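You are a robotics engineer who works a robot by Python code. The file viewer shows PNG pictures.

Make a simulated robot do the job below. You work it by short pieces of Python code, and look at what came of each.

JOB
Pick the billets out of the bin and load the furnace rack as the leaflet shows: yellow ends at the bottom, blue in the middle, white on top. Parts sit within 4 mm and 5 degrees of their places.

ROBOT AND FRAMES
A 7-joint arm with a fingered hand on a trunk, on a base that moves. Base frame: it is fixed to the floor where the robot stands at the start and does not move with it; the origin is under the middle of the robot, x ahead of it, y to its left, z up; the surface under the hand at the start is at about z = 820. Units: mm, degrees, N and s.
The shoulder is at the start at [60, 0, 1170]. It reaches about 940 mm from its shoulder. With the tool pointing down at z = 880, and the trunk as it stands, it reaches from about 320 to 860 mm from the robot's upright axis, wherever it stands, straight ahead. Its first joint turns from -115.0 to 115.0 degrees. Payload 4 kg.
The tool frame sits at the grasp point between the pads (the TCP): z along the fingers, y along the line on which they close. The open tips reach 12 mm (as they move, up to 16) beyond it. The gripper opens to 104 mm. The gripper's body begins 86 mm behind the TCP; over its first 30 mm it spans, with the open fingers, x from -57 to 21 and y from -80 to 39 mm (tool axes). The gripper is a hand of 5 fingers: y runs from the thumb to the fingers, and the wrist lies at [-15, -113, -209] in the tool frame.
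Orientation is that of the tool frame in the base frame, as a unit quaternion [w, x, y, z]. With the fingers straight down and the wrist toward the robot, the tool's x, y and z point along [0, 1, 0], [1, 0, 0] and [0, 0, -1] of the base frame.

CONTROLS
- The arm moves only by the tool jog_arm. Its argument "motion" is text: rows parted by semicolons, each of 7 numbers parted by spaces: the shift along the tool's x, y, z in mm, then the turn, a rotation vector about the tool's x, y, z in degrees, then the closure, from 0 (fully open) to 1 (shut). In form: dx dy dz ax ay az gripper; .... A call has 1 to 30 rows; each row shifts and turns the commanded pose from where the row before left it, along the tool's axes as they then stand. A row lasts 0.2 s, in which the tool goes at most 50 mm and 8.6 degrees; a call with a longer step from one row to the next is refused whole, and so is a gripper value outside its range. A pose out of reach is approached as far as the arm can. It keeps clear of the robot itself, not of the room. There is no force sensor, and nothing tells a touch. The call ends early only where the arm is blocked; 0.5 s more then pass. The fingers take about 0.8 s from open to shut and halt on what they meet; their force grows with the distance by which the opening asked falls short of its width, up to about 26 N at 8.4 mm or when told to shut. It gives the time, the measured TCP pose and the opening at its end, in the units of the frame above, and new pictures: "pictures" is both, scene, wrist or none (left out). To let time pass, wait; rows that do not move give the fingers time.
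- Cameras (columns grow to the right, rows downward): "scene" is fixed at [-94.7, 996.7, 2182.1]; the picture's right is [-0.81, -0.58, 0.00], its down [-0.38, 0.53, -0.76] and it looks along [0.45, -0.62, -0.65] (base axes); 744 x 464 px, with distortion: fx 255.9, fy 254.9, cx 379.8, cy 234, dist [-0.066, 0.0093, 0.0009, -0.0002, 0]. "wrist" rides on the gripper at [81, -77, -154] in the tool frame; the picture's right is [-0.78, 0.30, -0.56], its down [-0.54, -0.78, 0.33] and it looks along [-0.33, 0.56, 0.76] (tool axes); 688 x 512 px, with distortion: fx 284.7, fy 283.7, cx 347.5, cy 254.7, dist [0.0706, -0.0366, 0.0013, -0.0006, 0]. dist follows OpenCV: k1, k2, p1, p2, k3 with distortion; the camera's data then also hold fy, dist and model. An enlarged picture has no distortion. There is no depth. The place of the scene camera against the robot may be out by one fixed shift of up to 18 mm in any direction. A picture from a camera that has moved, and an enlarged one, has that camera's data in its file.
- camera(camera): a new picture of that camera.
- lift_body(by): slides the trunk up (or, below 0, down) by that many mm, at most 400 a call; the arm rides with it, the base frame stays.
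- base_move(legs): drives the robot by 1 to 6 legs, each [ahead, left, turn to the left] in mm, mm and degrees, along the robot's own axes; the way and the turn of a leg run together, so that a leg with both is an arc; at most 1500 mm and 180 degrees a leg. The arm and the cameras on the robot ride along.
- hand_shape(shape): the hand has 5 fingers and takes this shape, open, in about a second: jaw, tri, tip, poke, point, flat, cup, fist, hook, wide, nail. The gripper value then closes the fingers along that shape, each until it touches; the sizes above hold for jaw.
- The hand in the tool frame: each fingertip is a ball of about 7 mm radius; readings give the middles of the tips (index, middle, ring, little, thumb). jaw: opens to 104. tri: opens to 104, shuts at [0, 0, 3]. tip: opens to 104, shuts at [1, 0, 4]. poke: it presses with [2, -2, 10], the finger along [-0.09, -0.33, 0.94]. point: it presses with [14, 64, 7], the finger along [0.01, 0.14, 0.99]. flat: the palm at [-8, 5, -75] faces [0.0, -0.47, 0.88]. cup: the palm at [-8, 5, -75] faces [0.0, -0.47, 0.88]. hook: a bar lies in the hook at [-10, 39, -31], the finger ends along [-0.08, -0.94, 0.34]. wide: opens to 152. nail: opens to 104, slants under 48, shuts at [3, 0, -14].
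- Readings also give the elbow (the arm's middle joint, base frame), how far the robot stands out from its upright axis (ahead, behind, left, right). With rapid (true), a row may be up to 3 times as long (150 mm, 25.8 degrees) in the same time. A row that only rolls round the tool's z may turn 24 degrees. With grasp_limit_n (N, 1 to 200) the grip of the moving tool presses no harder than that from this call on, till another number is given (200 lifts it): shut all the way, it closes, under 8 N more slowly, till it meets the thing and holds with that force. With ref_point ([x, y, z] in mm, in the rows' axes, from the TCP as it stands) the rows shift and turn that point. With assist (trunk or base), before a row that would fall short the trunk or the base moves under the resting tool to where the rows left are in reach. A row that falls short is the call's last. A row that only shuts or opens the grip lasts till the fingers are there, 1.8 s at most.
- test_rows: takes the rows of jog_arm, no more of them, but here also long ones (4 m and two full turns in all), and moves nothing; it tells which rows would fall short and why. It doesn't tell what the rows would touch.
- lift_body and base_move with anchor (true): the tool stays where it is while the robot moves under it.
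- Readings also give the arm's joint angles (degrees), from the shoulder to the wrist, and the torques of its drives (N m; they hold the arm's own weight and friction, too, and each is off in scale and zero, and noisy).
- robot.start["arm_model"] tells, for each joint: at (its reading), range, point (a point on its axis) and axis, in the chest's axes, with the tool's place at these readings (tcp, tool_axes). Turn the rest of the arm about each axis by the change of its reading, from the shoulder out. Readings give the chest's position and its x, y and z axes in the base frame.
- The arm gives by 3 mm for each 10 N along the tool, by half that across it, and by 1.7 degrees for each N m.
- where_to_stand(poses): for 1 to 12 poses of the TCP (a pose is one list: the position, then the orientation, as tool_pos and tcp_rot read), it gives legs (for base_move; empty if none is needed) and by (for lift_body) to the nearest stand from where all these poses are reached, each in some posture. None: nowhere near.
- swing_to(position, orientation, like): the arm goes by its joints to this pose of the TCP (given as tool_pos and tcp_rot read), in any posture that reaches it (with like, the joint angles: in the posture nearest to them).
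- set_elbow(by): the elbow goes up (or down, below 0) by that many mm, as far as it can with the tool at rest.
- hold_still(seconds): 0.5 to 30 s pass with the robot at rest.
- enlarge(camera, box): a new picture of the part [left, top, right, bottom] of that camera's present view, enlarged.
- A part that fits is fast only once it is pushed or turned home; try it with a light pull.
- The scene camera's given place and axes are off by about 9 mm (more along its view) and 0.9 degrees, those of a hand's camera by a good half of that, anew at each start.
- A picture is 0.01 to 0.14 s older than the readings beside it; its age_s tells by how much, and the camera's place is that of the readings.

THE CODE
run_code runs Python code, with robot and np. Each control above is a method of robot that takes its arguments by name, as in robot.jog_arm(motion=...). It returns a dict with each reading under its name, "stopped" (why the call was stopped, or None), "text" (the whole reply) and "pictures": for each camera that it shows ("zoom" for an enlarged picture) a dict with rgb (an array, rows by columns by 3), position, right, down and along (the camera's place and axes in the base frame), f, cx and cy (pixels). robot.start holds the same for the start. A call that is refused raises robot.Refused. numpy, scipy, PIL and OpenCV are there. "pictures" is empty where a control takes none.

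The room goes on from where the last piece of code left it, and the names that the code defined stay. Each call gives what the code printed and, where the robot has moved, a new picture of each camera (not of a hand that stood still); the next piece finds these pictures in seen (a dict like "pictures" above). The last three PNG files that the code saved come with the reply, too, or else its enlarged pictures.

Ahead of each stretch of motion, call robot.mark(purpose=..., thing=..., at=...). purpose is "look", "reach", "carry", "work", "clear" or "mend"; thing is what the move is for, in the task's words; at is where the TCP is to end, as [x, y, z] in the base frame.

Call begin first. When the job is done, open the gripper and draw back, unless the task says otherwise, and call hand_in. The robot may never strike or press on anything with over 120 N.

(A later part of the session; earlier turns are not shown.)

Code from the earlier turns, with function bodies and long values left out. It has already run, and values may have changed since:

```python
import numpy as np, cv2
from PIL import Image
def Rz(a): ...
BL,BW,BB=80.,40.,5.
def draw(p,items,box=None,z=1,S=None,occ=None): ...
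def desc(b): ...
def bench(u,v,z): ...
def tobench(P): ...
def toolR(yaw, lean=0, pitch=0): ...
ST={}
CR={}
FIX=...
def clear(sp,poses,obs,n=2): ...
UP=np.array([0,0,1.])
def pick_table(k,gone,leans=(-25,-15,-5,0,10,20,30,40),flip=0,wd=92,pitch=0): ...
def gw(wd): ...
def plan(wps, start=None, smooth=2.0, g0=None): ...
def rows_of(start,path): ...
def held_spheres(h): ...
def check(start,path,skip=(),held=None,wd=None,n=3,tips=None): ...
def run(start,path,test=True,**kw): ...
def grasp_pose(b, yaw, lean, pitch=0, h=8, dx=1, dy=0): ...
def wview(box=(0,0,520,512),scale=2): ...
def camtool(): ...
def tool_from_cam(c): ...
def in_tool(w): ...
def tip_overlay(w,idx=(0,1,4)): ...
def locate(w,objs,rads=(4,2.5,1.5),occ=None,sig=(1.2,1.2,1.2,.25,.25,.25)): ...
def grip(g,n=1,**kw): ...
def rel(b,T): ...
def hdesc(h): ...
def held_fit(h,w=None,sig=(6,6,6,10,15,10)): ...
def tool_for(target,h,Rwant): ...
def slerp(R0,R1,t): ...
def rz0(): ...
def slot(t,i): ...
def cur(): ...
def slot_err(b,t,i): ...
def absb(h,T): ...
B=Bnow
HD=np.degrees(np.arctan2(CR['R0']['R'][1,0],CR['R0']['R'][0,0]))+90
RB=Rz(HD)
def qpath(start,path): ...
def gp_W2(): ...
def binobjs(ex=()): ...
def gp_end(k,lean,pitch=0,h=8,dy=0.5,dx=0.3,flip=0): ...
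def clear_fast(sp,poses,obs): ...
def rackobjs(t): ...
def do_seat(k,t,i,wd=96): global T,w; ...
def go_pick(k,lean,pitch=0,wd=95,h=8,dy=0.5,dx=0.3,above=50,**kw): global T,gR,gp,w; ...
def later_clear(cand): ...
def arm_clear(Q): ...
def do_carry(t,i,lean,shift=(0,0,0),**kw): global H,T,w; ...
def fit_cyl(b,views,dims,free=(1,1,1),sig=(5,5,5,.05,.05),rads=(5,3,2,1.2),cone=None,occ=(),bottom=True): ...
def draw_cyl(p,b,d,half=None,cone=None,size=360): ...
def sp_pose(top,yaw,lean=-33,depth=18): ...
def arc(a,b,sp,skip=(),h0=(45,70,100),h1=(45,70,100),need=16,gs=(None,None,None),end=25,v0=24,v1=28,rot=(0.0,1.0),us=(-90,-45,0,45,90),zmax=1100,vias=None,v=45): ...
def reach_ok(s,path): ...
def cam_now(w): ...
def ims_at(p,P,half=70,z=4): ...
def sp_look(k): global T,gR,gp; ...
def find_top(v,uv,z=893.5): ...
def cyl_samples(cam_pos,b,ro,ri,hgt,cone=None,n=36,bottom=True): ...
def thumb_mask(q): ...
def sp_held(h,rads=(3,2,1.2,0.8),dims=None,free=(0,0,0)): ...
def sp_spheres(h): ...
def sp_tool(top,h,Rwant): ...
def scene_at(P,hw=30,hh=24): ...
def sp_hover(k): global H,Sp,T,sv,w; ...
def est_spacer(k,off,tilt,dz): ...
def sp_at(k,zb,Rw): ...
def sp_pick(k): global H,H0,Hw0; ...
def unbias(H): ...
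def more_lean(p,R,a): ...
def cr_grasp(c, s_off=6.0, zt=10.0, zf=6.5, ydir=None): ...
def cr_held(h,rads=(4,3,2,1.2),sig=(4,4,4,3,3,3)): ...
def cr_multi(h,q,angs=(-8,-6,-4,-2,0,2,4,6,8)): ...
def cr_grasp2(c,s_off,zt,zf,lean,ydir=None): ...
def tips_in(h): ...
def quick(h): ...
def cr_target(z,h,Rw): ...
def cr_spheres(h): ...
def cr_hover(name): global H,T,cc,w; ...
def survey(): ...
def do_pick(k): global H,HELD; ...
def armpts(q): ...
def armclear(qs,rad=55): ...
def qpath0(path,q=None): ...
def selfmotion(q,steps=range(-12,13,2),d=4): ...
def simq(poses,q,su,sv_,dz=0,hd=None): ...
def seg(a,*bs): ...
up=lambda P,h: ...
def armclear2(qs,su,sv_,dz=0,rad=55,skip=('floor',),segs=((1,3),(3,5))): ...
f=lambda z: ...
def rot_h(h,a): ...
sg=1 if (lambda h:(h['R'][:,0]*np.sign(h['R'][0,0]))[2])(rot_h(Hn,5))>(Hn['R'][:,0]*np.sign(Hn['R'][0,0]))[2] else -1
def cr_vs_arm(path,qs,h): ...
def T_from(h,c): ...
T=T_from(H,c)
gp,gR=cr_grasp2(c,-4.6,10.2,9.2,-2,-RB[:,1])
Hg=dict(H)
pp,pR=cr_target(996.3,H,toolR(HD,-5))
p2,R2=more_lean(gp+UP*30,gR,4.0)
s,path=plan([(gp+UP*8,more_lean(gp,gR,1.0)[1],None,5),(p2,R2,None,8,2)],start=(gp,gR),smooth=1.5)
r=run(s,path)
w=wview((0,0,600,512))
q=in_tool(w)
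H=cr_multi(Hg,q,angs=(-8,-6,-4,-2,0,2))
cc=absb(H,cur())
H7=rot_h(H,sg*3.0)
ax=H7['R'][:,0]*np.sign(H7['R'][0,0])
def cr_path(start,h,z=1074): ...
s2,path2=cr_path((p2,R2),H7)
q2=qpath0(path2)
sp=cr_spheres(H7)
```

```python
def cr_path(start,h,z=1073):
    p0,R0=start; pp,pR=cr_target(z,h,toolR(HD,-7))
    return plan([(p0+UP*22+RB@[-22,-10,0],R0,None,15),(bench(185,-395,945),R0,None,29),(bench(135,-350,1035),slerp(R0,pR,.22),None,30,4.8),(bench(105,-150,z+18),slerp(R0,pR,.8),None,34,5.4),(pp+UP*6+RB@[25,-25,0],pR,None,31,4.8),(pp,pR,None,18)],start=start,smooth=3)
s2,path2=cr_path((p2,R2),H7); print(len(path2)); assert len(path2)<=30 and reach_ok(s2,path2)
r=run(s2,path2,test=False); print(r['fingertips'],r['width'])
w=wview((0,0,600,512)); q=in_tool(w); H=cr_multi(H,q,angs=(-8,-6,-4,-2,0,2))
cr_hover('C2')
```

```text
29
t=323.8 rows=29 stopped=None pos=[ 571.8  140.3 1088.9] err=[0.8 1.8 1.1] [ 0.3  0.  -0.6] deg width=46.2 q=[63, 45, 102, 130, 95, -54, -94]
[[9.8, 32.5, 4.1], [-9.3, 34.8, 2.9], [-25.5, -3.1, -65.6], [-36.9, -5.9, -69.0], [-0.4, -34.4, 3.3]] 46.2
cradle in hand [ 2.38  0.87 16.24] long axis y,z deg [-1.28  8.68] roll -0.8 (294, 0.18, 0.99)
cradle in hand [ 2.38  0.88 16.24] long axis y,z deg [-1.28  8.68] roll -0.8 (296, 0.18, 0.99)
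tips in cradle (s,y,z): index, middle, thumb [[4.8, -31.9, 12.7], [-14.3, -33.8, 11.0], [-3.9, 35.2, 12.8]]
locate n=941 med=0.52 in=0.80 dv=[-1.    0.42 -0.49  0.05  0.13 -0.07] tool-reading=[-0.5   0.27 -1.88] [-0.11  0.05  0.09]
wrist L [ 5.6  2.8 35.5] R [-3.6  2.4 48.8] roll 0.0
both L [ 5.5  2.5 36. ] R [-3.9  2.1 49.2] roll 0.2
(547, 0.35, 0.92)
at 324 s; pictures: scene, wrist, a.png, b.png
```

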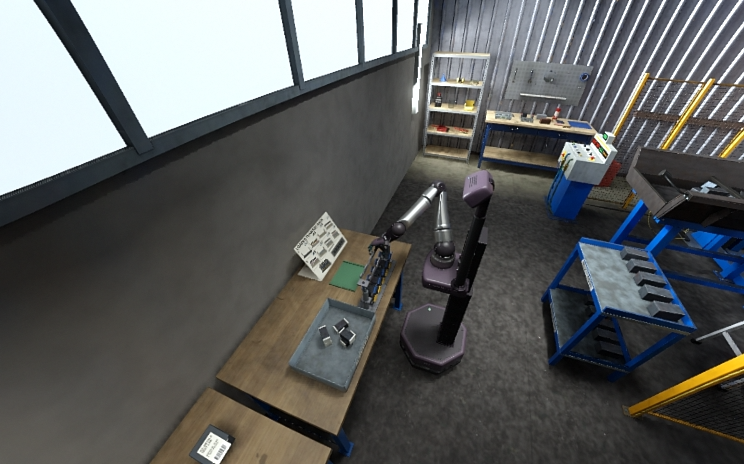

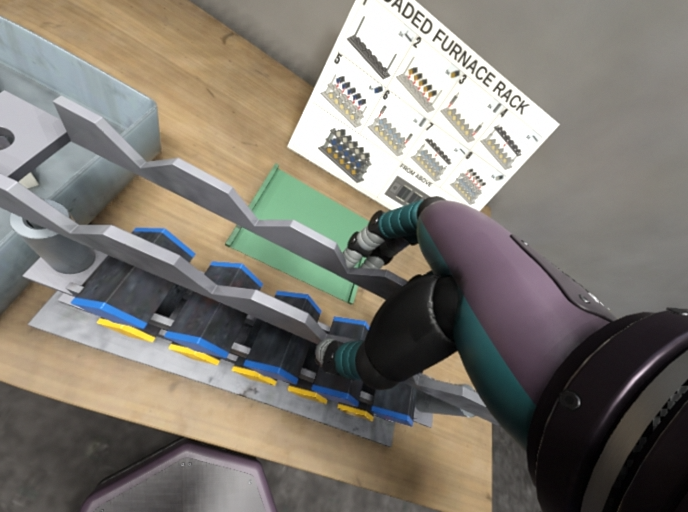

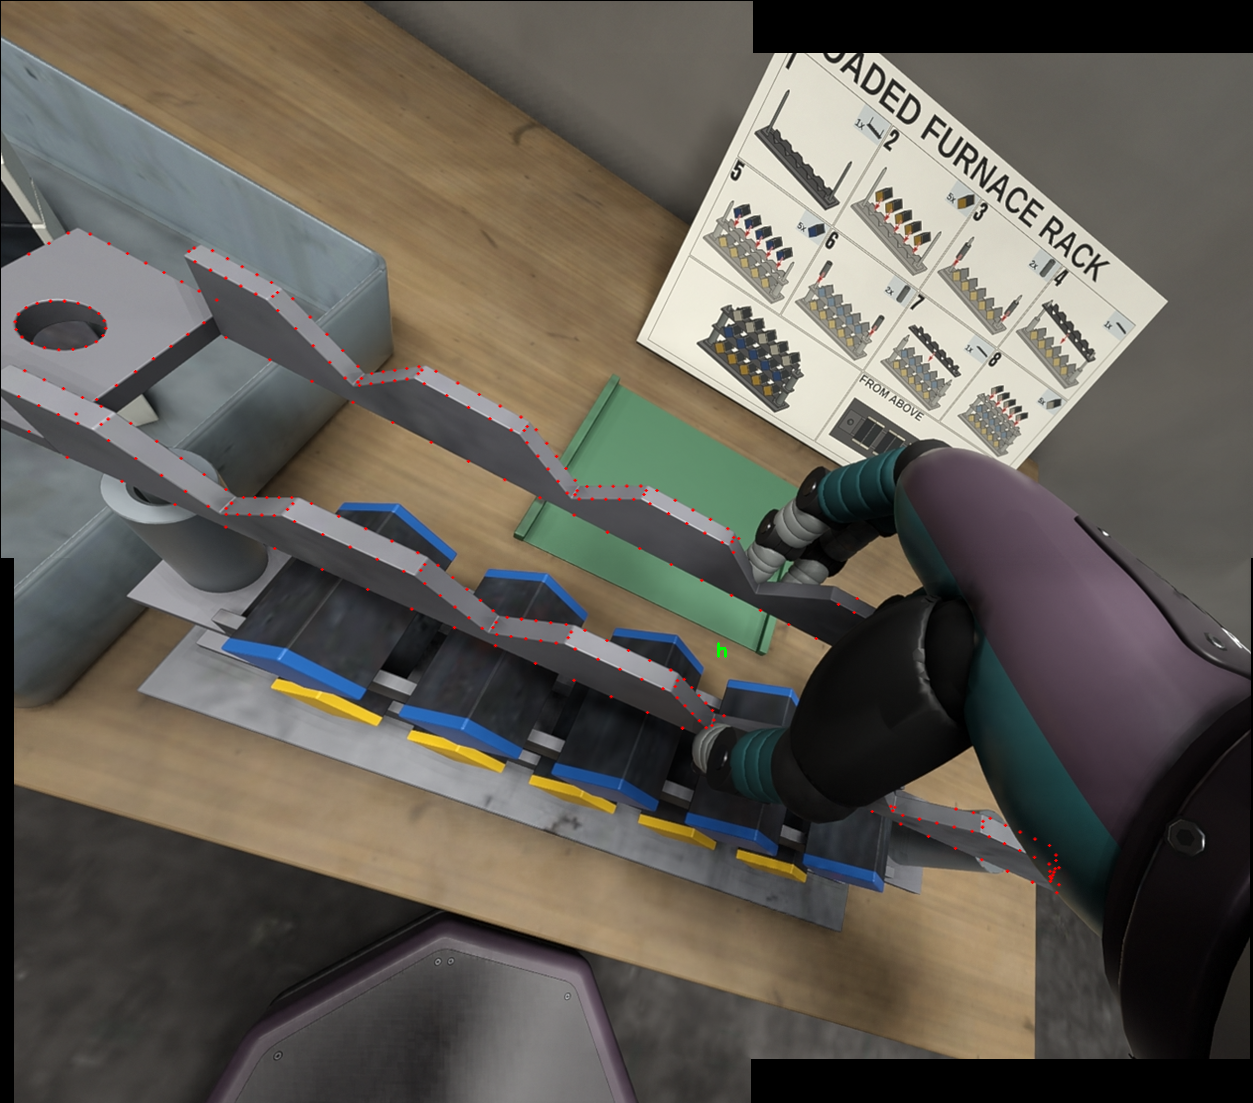

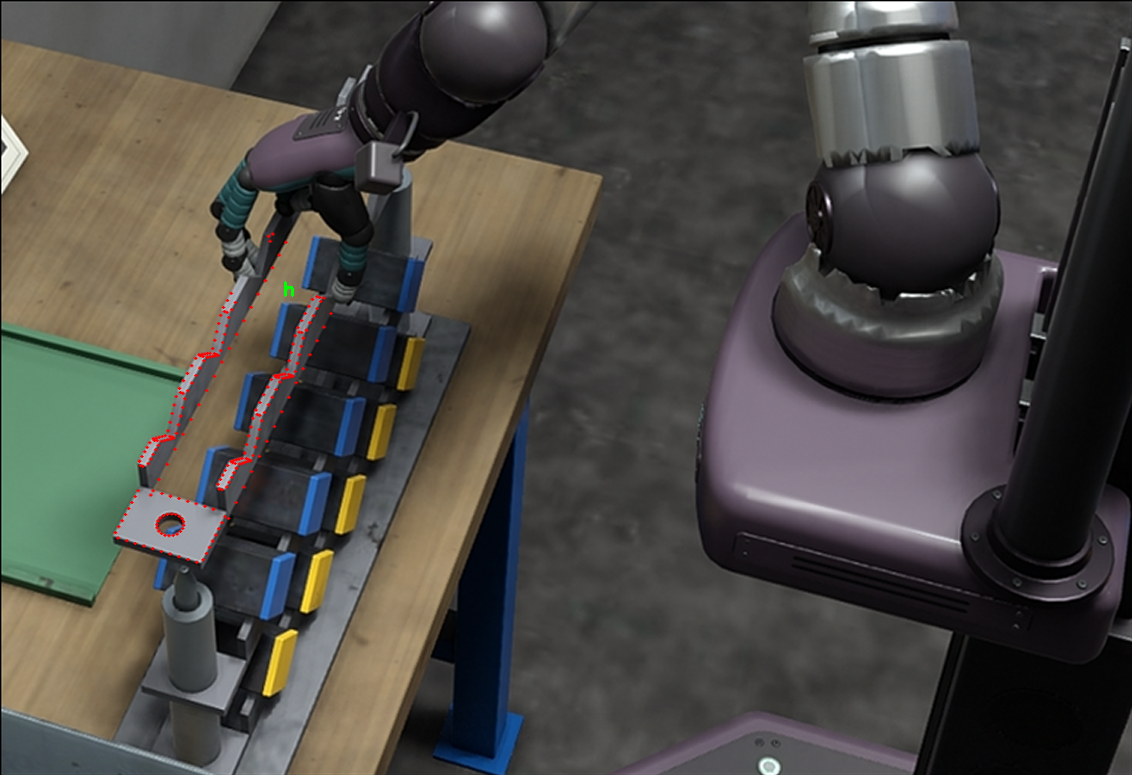

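```python
Hc=rel(cc,T); Hc['S']=H['S']
pa,Ra=cr_target(1036,Hc,T[1])
s,path=plan([(pa,Ra,None,9,1.0)],start=T,smooth=2.0); r=run(s,path); print(r['fingertips'],r['width'])
cr_hover('C2')
```

```text
t=325.5 rows=6 stopped=None pos=[ 572.1  136.9 1051.7] err=[ 0.7 -0.8  0.4] [-0.2  0.1  0.2] deg width=46.7 q=[62, 47, 94, 132, 86, -49, -89]
[[7.7, 33.1, 3.7], [-8.6, 32.2, 3.1], [-25.5, -3.1, -65.6], [-36.9, -5.9, -69.0], [0.9, -33.9, 3.5]] 46.7
cradle in hand [ 1.7   1.09 16.46] long axis y,z deg [0.39 9.44] roll -0.4 (302, 0.2, 0.96)
tips in cradle (s,y,z): index, middle, thumb [[4.0, -32.1, 13.3], [-12.2, -31.3, 11.3], [-3.2, 34.9, 12.9]]
locate n=1029 med=0.51 in=0.80 dv=[-1.08  1.11 -0.12  0.07  0.15 -0.12] tool-reading=[-0.85  0.82 -0.76] [-0.04 -0.05 -0.02]
wrist L [ 5.3 -0.1  2.3] R [-4.9 -0.5  9.5] roll 0.3
both L [ 5.1 -0.3  2.6] R [-5.1 -0.8 10.1] roll 0.4
(554, 0.27, 0.94)
at 326 s; pictures: scene, wrist, a.png, b.png
```

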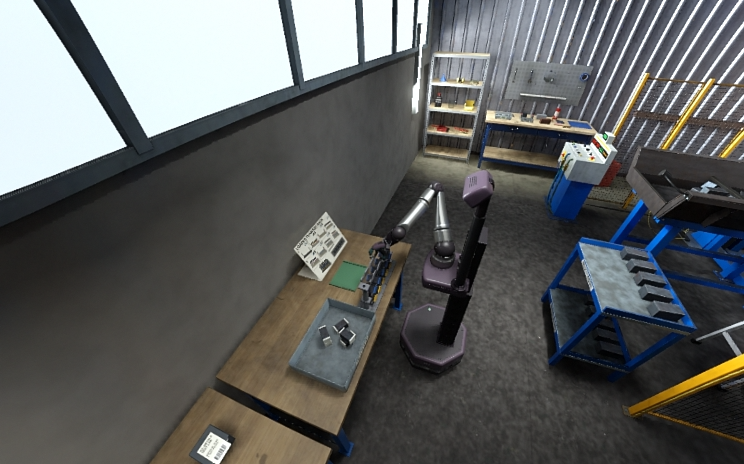

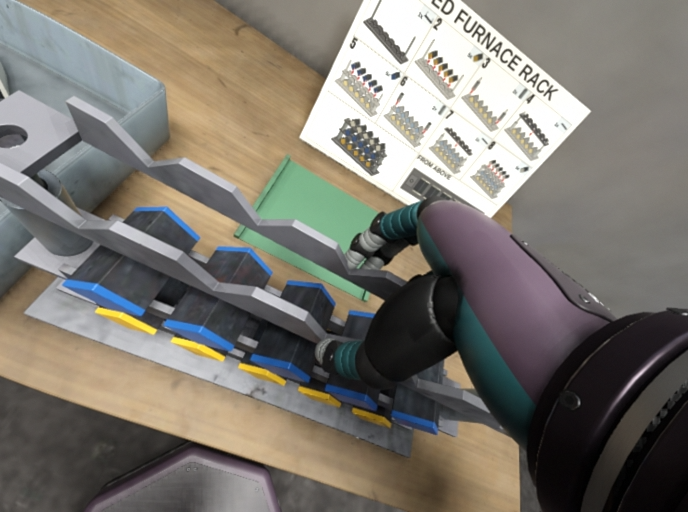

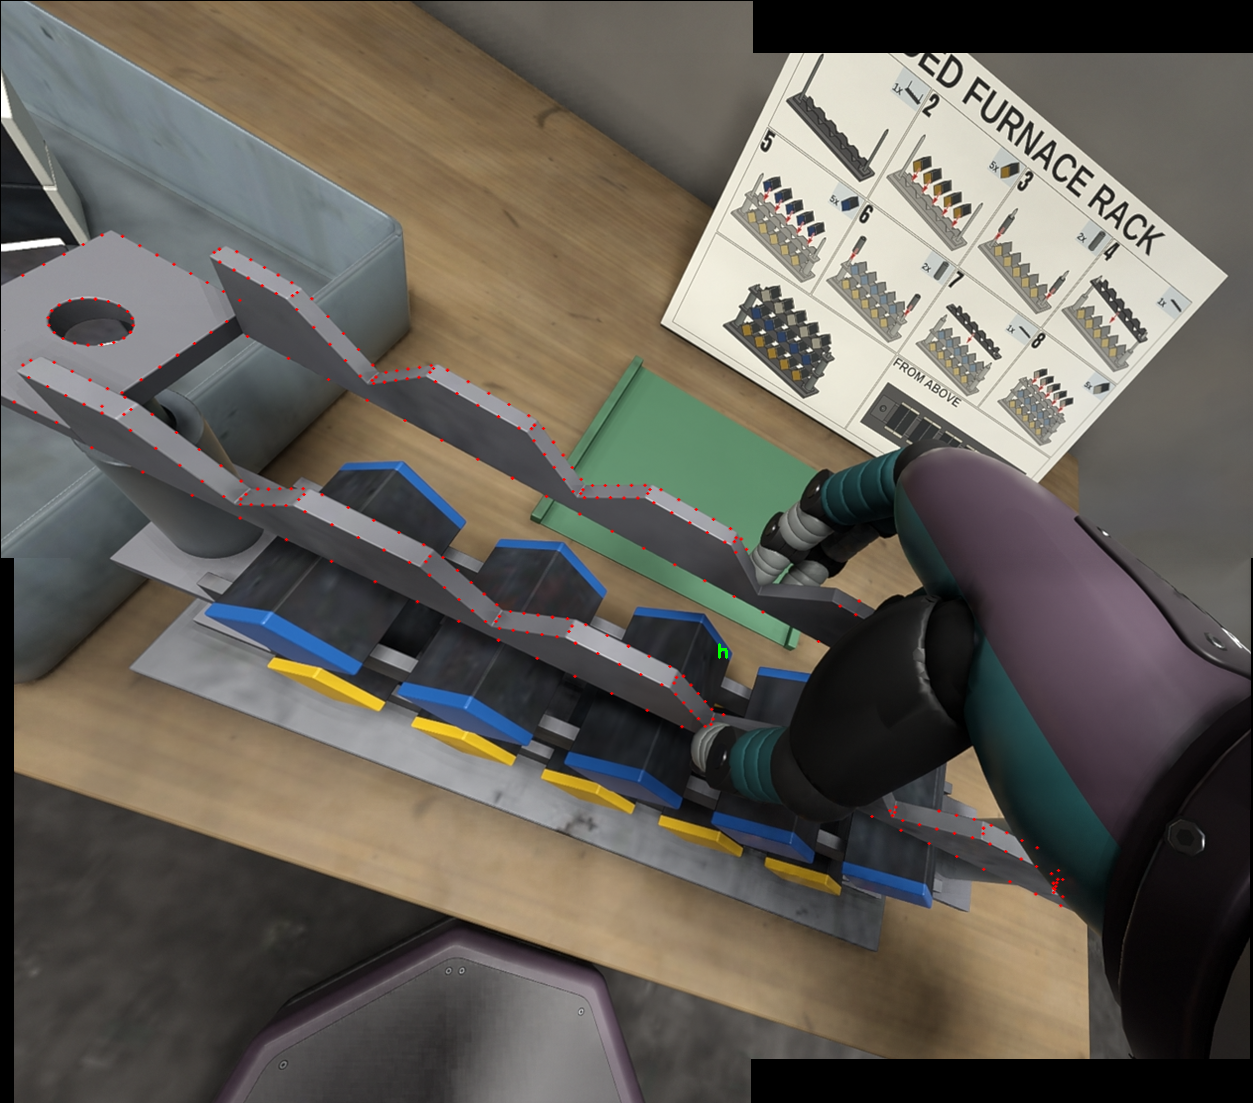

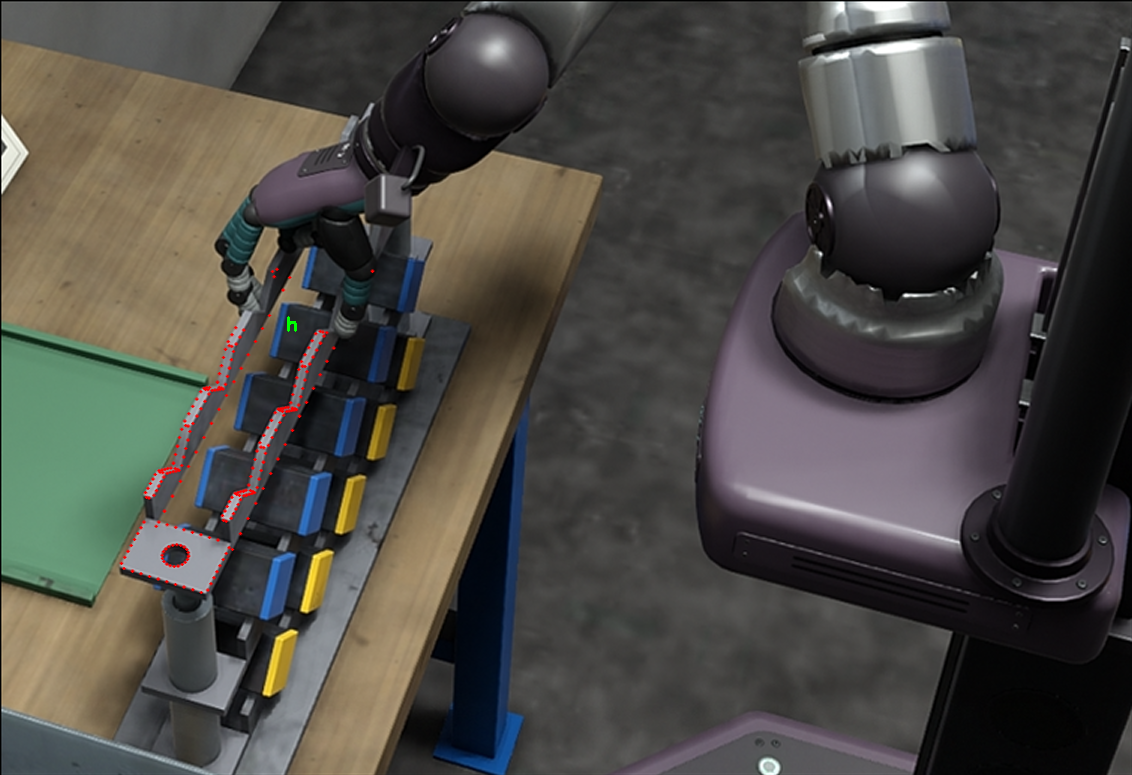

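```python
Hc=rel(cc,T); Hc['S']=H['S']
pa,Ra=cr_target(1035,Hc,T[1])
s,path=plan([(pa,Ra,None,3,0.7)],start=T,smooth=1.5); r=run(s,path); print(r['fingertips'],r['width'])
cr_hover('C2')
```

```text
t=326.8 rows=5 stopped=None pos=[ 573.2  137.1 1051.8] err=[ 2.  -0.8  1.3] [ 0.1 -0.3 -0.3] deg width=46.6 q=[63, 48, 95, 133, 85, -48, -90]
[[7.7, 33.1, 3.7], [-8.4, 34.2, 4.1], [-25.5, -3.1, -65.6], [-36.9, -5.9, -69.0], [-1.1, -33.8, 2.0]] 46.6
cradle in hand [ 1.    1.15 16.46] long axis y,z deg [-1.15  9.01] roll -0.5 (296, 0.22, 0.98)
tips in cradle (s,y,z): index, middle, thumb [[4.0, -32.1, 13.4], [-11.9, -32.9, 10.5], [-3.6, 34.9, 14.2]]
locate n=1096 med=0.53 in=0.76 dv=[-0.32  0.19  0.11  0.05  0.03  0.03] tool-reading=[-1.19  0.62 -0.41] [-0.05  0.13  0.02]
wrist L [-3.7 -0.6  7.9] R [ 5.9 -1.2  4.8] roll -0.4
both L [-3.7 -0.8  8.1] R [ 5.9 -1.3  4.6] roll -0.4
(538, 0.3, 0.96)
at 327 s; pictures: scene, wrist, a.png, b.png
```

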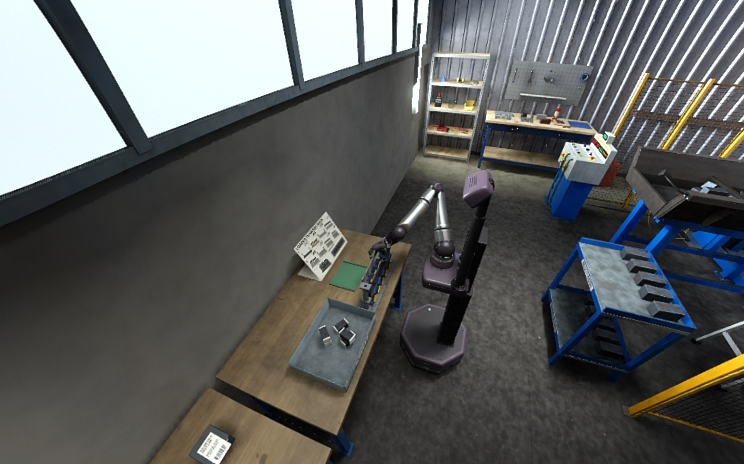

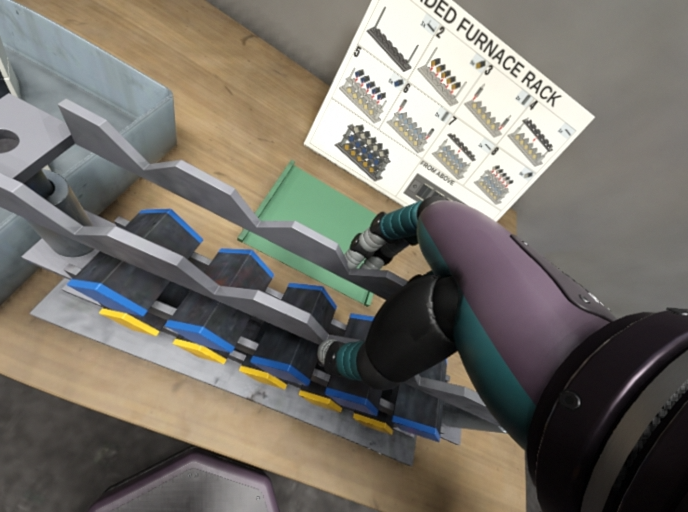

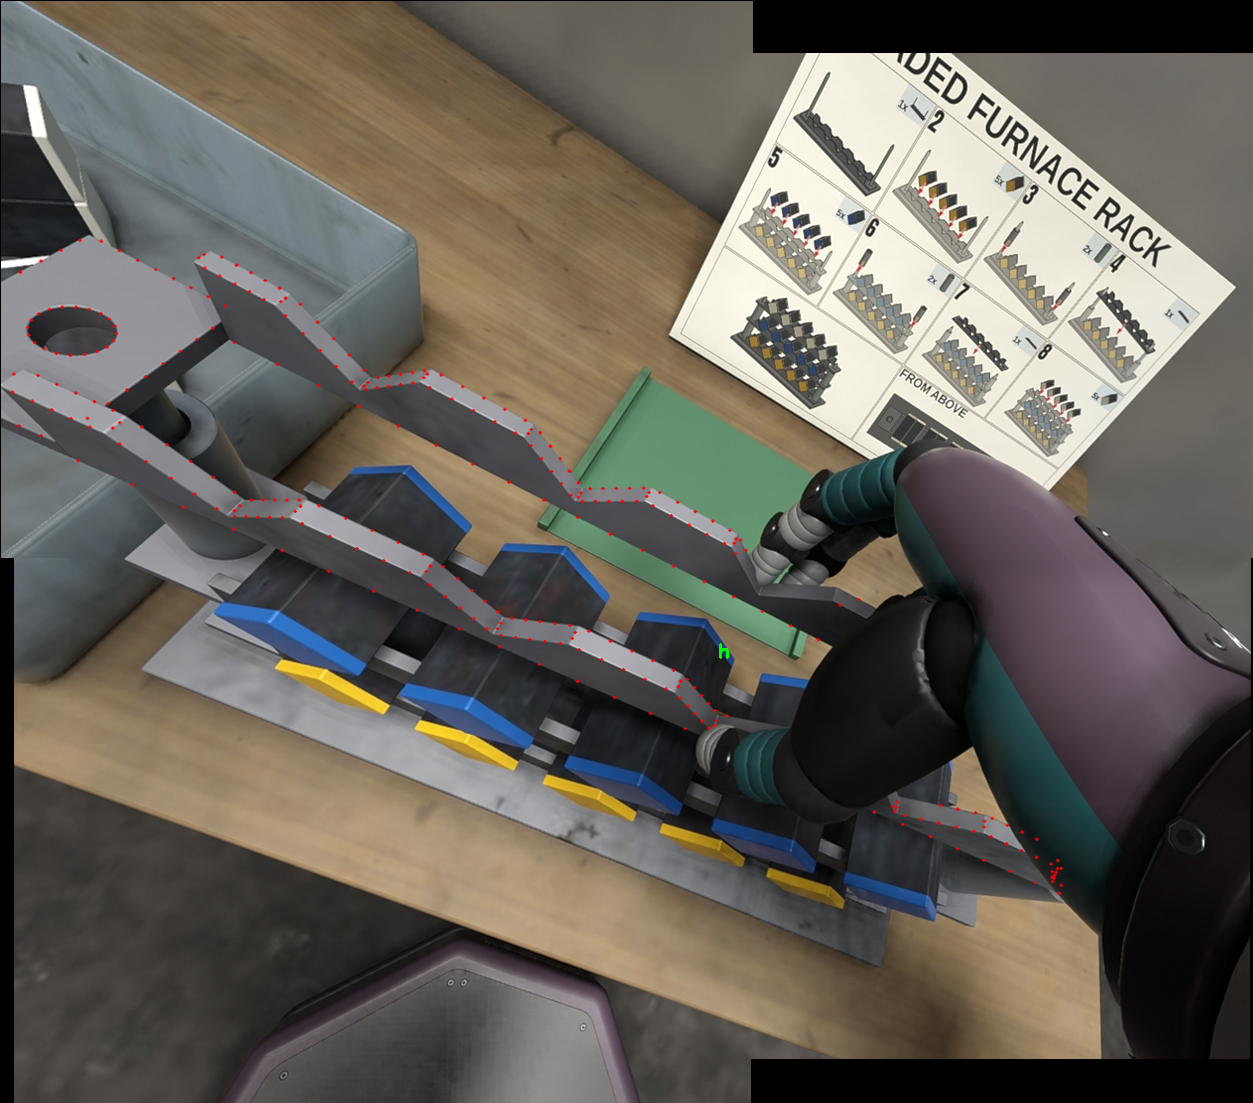

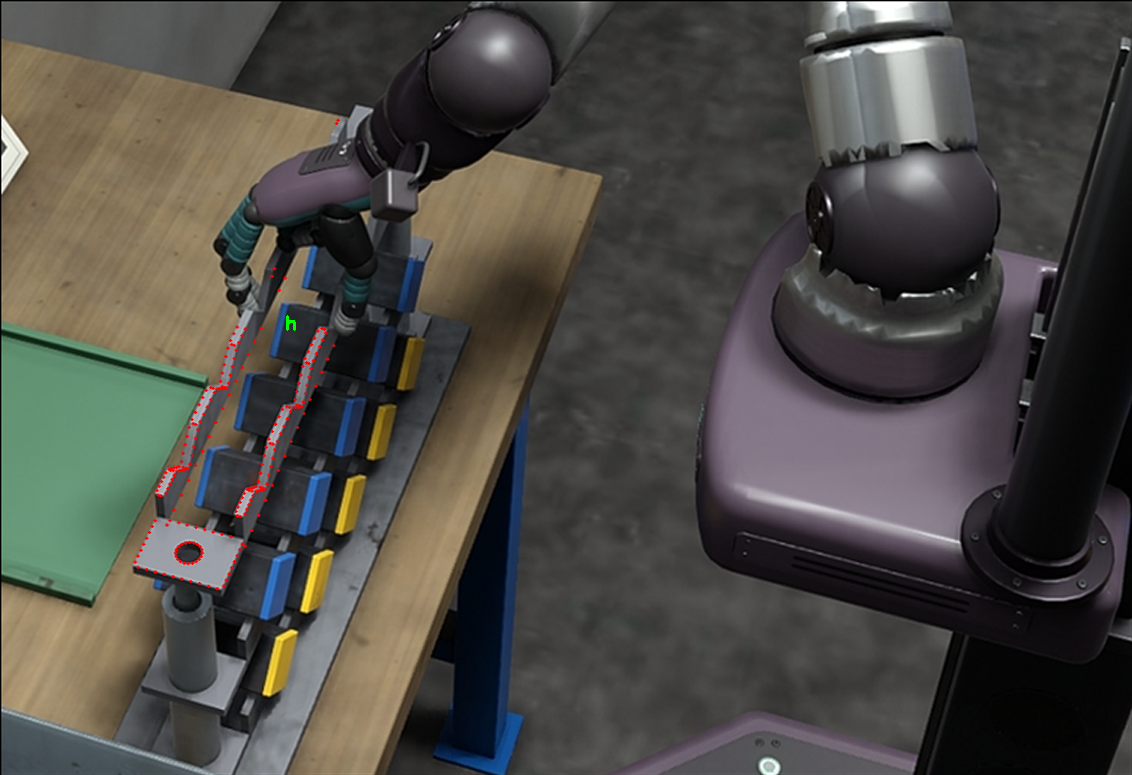

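```python
Hc=rel(cc,T); Hc['S']=H['S']
piv=np.array([0,0,3.5]); Rr=Rz(0.55); Hm=dict(Hc); Hm['R']=Rr@Hc['R']; ax=Hm['R'][:,0]*np.sign(Hm['R'][0,0]); print(np.degrees(ax[1:]))
pa,Ra=cr_target(1033,Hm,T[1]); pb,Rb=cr_target(1016,Hm,T[1])
s,path=plan([(pa,Ra,None,1.5,0.35),(pb,Rb,None,4)],start=T,smooth=1.5); r=run(s,path); print(r['fingertips'],r['width'])
cr_hover('C2')
```

```text
[-0.62  8.96]
t=329.0 rows=9 stopped=None pos=[ 571.3  138.  1033.1] err=[ 0.6 -0.6  1. ] [-0.1  0.5  0.2] deg width=46.2 q=[60, 49, 90, 134, 80, -48, -86]
[[8.9, 32.7, 4.9], [-8.4, 34.2, 4.1], [-25.5, -3.1, -65.6], [-36.9, -5.9, -69.0], [0.1, -33.1, 2.7]] 46.2
cradle in hand [ 1.67  1.23 16.69] long axis y,z deg [-0.92  8.56] roll 0.0 (295, 0.18, 0.99)
tips in cradle (s,y,z): index, middle, thumb [[4.9, -31.5, 12.7], [-12.4, -32.8, 10.9], [-3.1, 34.4, 13.6]]
locate n=1064 med=0.51 in=0.79 dv=[ 0.06  0.68 -1.53  0.01 -0.01  0.01] tool-reading=[-1.03 -0.28 -0.97] [ 0.07 -0.06  0.01]
wrist L [ -2.3   0.5 -11.3] R [  1.1  -0.1 -14.9] roll 0.7
both L [ -2.4   0.3 -11. ] R [  1.   -0.3 -14.8] roll 0.8
(541, 0.26, 0.95)
at 329 s; pictures: scene, wrist, a.png, b.png
```

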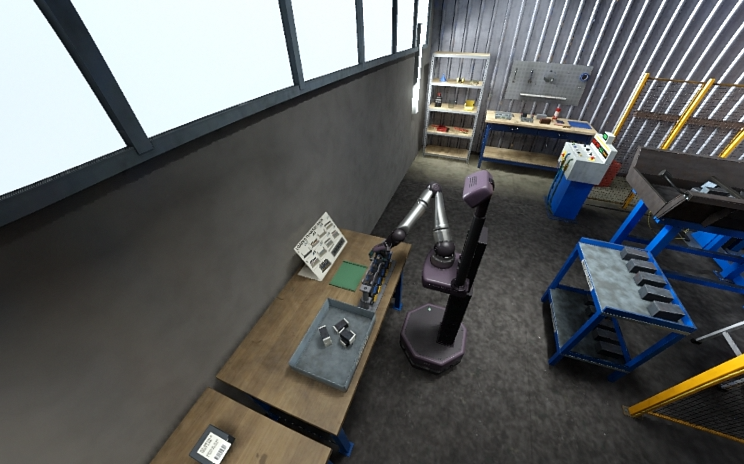

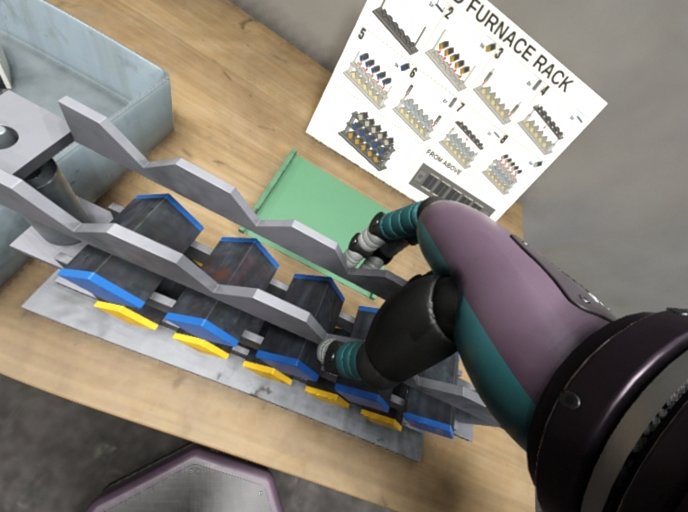

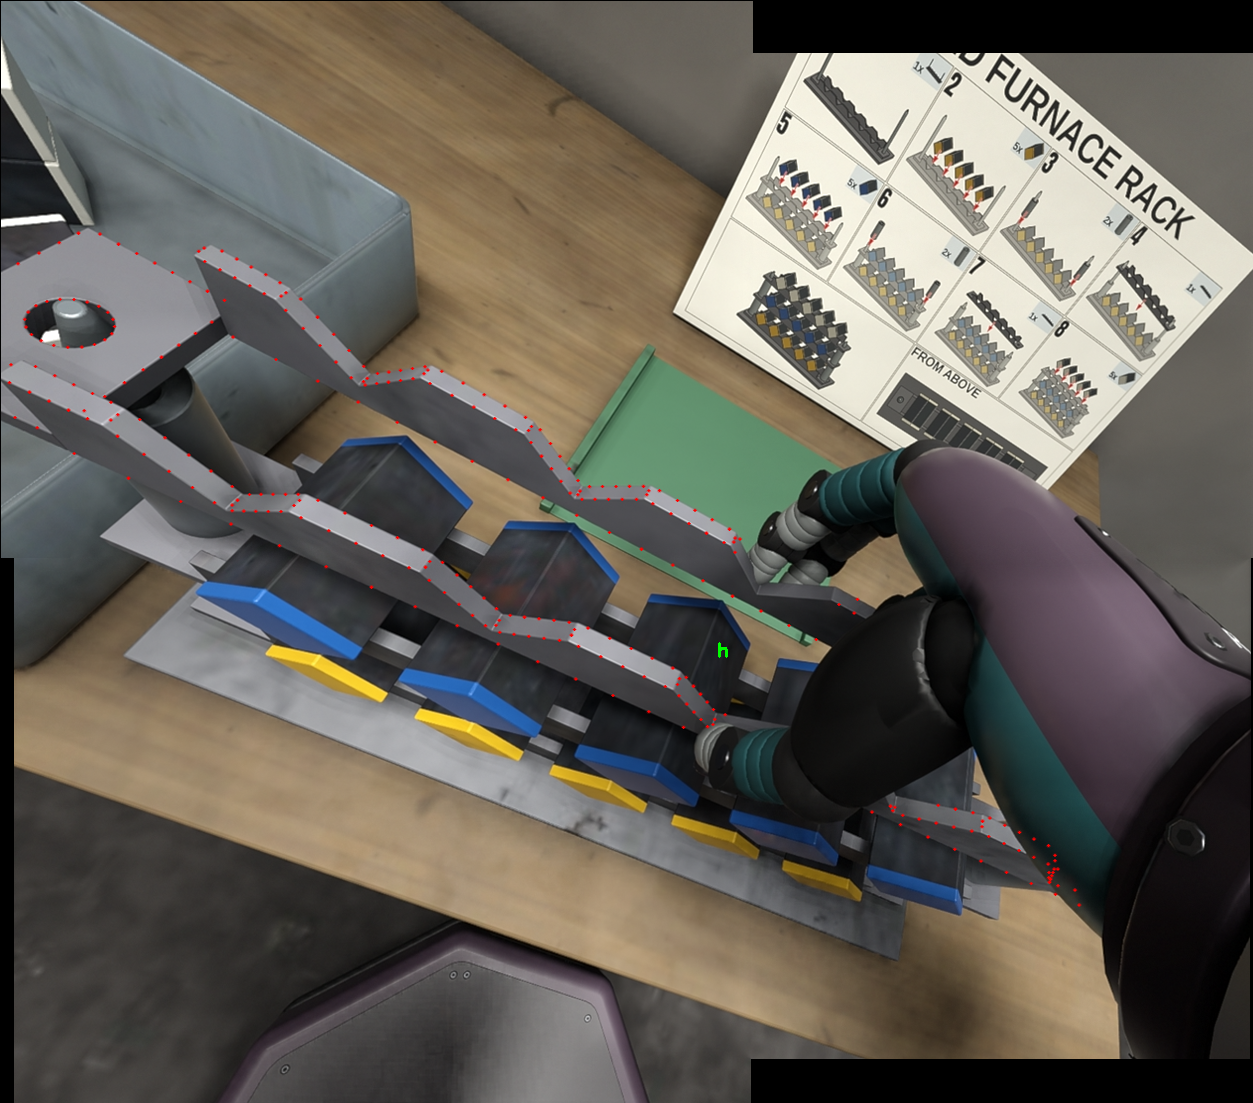

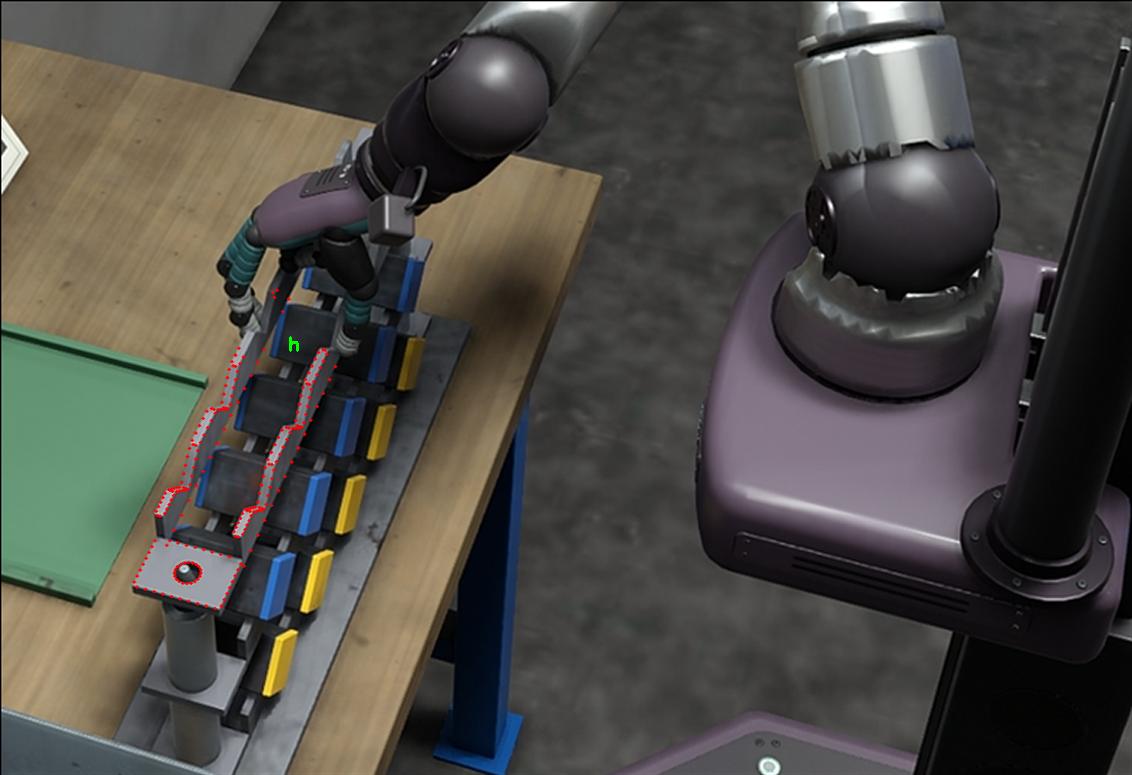

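```python
ZS2=996.3
Hc=rel(cc,T); Hc['S']=H['S']
pa,Ra=cr_target(ZS2+8,Hc,T[1]); pb,Rb=cr_target(ZS2-1.8,Hc,T[1])
s,path=plan([(pa,Ra,None,6),(pb,Rb,None,4.5)],start=T,smooth=1.5); r=run(s,path); print(r['fingertips'],r['width'])
cr_hover('C2')
if abs(cc['c'][2]-ZS2)<2.0 and abs(np.degrees(cc['R'][2,0]))<0.5:
    robot.mark(purpose='clear',thing='top tier of the rack',at=pb.tolist())
    r=grip(gw(80),2); cr_hover('C2'); CR['C2']=dict(c=cc['c'],R=cc['R'],S=cc['S']); print(desc(cc),tobench(cc['c']))
```

```text
t=330.6 rows=6 stopped=None pos=[ 572.6  137.3 1014.4] err=[ 1.9 -0.7  3.8] [ 0.3 -0.2  0.1] deg width=46.2 q=[56, 50, 86, 135, 73, -48, -80]
[[8.9, 32.7, 4.9], [-8.4, 34.2, 4.1], [-25.5, -3.1, -65.6], [-36.9, -5.9, -69.0], [0.1, -33.1, 2.7]] 46.2
cradle in hand [ 1.78  1.19 16.44] long axis y,z deg [-0.91  8.75] roll 0.2 (288, 0.21, 0.98)
tips in cradle (s,y,z): index, middle, thumb [[4.8, -31.5, 12.6], [-12.5, -32.8, 10.8], [-3.2, 34.4, 13.2]]
locate n=1071 med=0.57 in=0.76 dv=[-1.41  0.5  -1.01  0.02  0.07 -0.02] tool-reading=[-1.88  1.32 -1.3 ] [-0.05  0.07  0.12]
wrist L [ -0.5   1.2 -32. ] R [  1.2   0.5 -31.7] roll -0.1
both L [ -0.7   1.  -31.7] R [  1.2   0.4 -31.9] roll -0.0
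(528, 0.26, 0.95)
grip t=332.0 80.6 [[9.4, 47.8, 4.6], [-8.6, 48.2, 3.7], [-25.3, -7.6, -56.0], [-37.8, -7.6, -63.6], [0.6, -49.0, 3.4]] [572.0, 137.8, 1010.5] None
cradle in hand [ 2.35  1.62 13.29] long axis y,z deg [-1.38  8.73] roll 0.2 (298, 0.21, 0.99)
tips in cradle (s,y,z): index, middle, thumb [[4.5, -46.3, 9.8], [-13.4, -46.2, 8.0], [-2.0, 50.7, 9.3]]
locate n=967 med=0.52 in=0.78 dv=[-1.38 -0.3  -0.89  0.02  0.07 -0.04] tool-reading=[-1.76  0.73 -0.67] [-0.06 -0.1   0.08]
wrist L [ -0.4   1.3 -32.2] R [  1.    0.7 -31.7] roll -0.1
both L [ -0.6   1.1 -31.8] R [  1.1   0.5 -31.9] roll 0.0
(579, 0.34, 0.93)
c=[570.7 143.  997.1] yaw=106.9 pitch=0.0 roll=0.0 [  0.15   0.82 997.13]
at 332 s; pictures: scene, wrist, a.png, b.png
```

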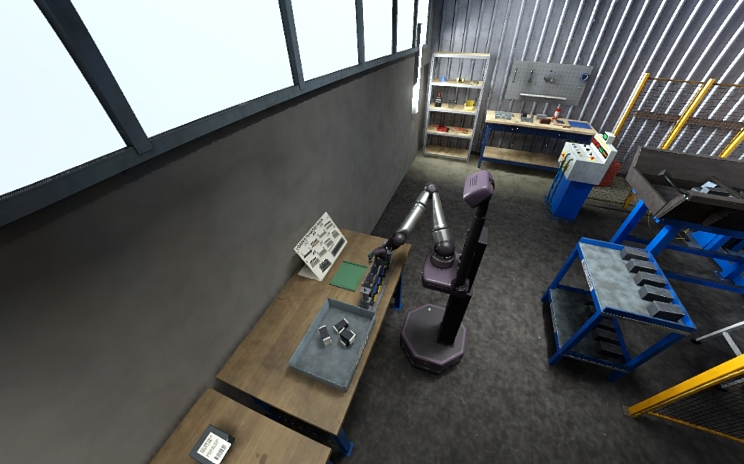

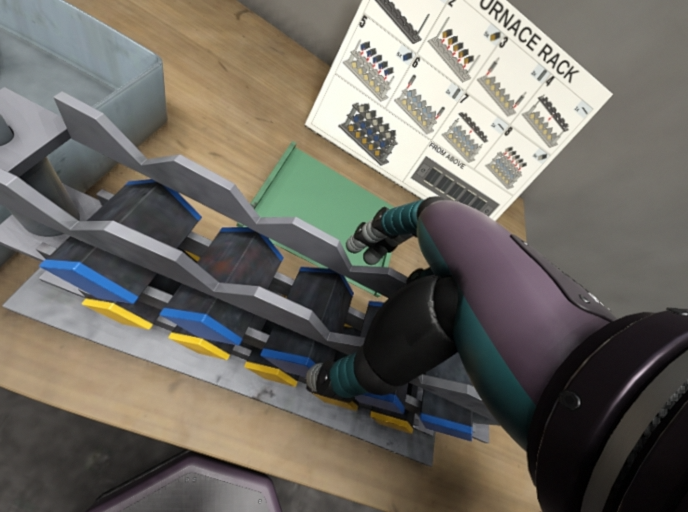

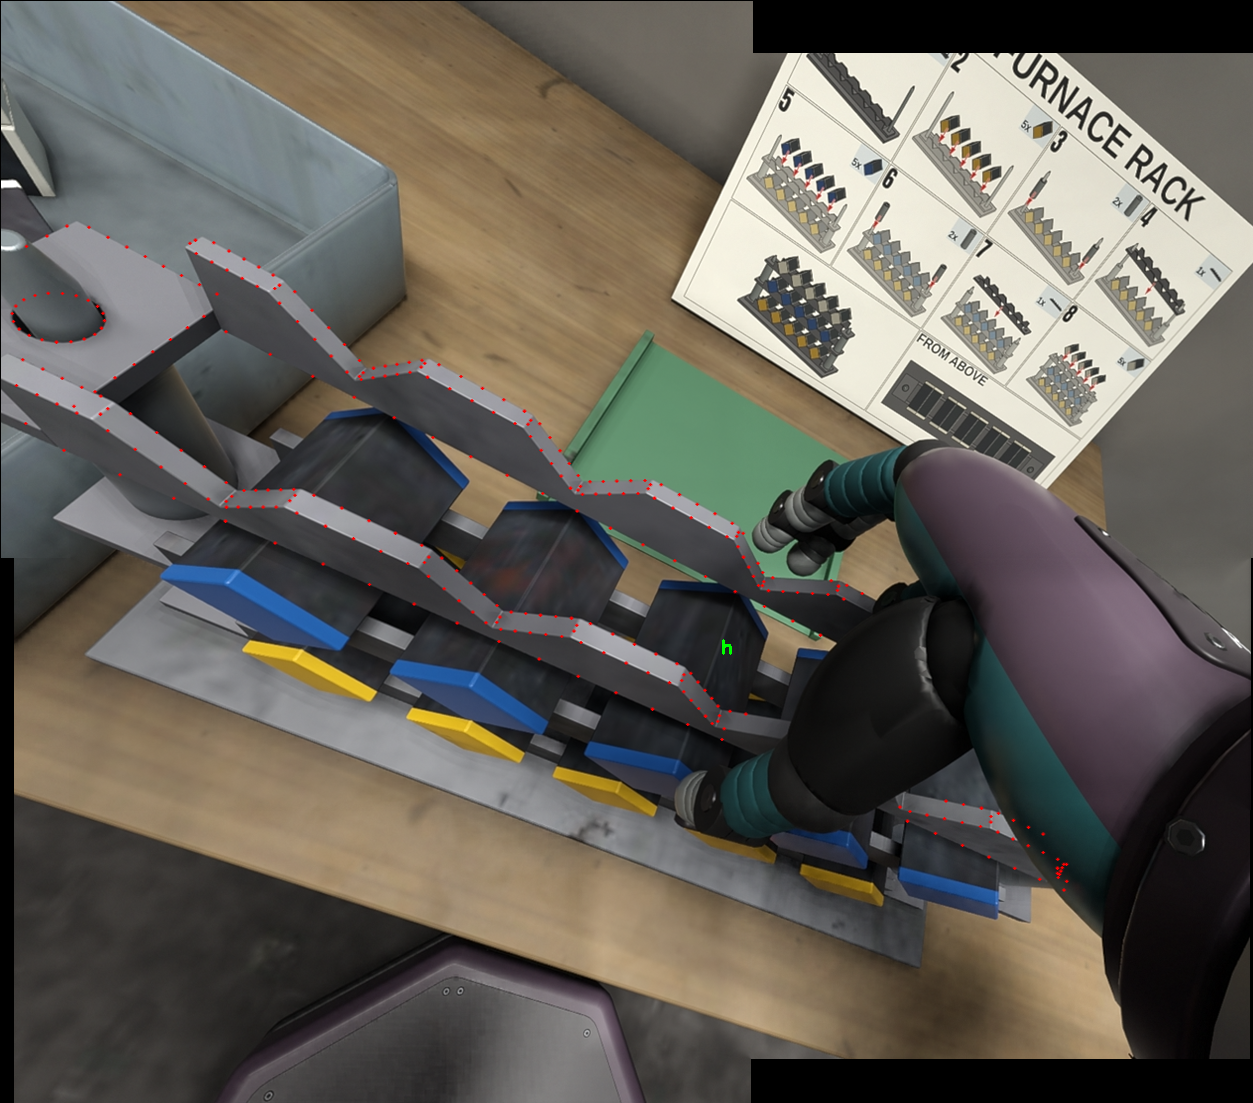

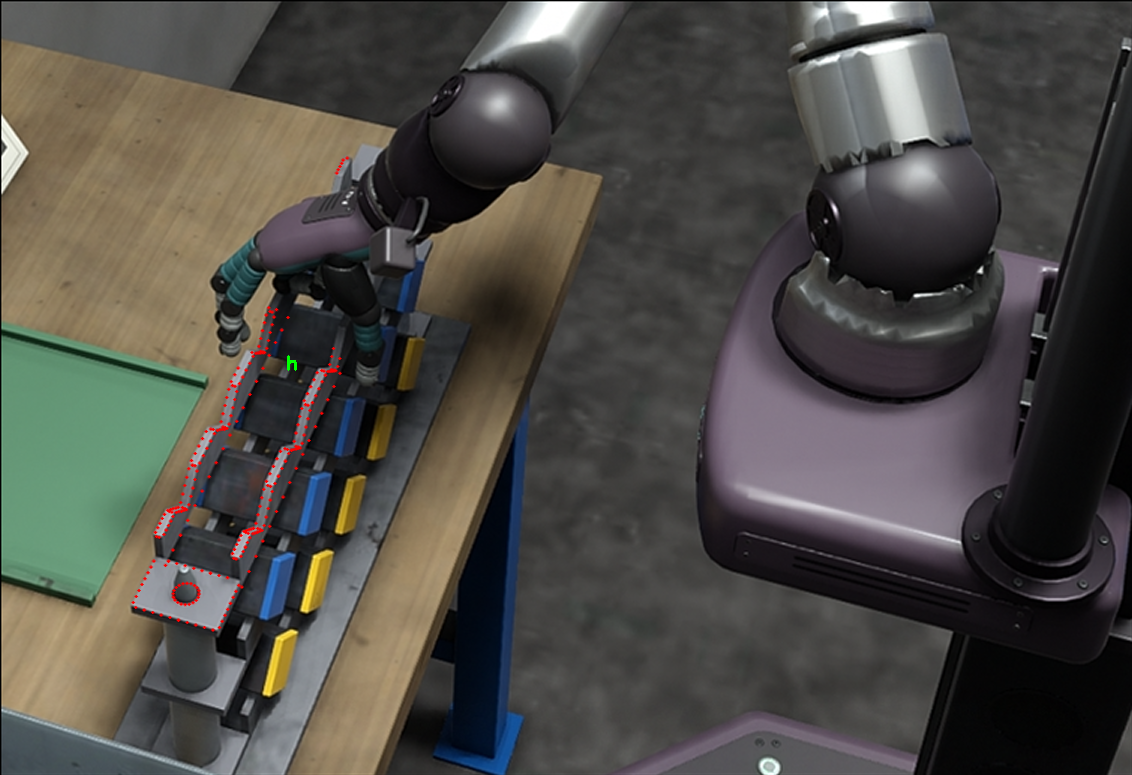

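```python
survey()
for k,gone in (('W1',[]),('W2',['W1']),('W5',['W1','W2']),('W4',['W1','W2','W5']),('W3',['W1','W2','W5','W4'])):
    print(tobench(B[k]['c']).round(0),end=' '); pick_table(k,gone,leans=(-20,-10,0,10,20,30))
print(ST['joint angles'])
```

```text
W3 [-1.   0.3  0. ] (48, 0.45, 0.73); W4 [-0.3 -0.   0. ] (116, 0.21, 0.97); W5 [-0.1 -0.1  0. ] (146, 0.17, 0.98); W2 [ 0.1  0.1 -0. ] (110, 0.53, 0.94); W1 [-0. -0.  0.] (158, 0.17, 1.0); 
[ 18. 434. 882.] W1 yaw -0 -20:21 W5 | -10:22 W5 | 0:24 W5 | 10:25 W5 | 20:24 W5 | 30:23 W5
[136. 467. 882.] W2 yaw -26 -20:21 W3 | -10:23 W3 | 0:24 W3 | 10:23 W3 | 20:21 W3 | 30:19 W3
[ 88. 375. 841.] W5 yaw 78 -20:9 W3 | -10:10 W3 | 0:12 W3 | 10:14 W3 | 20:15 W3 | 30:15 wN
[ 17. 432. 841.] W4 yaw 84 -20:26 W3 | -10:32 W3 | 0:37 W3 | 10:42 W3 | 20:42 wN | 30:28 wN
[136. 466. 841.] W3 yaw -26 -20:37 wF | -10:36 wF | 0:34 wF | 10:30 wF | 20:24 wF | 30:16 wF
[55.7, 50.4, 84.9, 135.0, 72.3, -48.5, -78.4]
at 332 s; pictures: a.png
```

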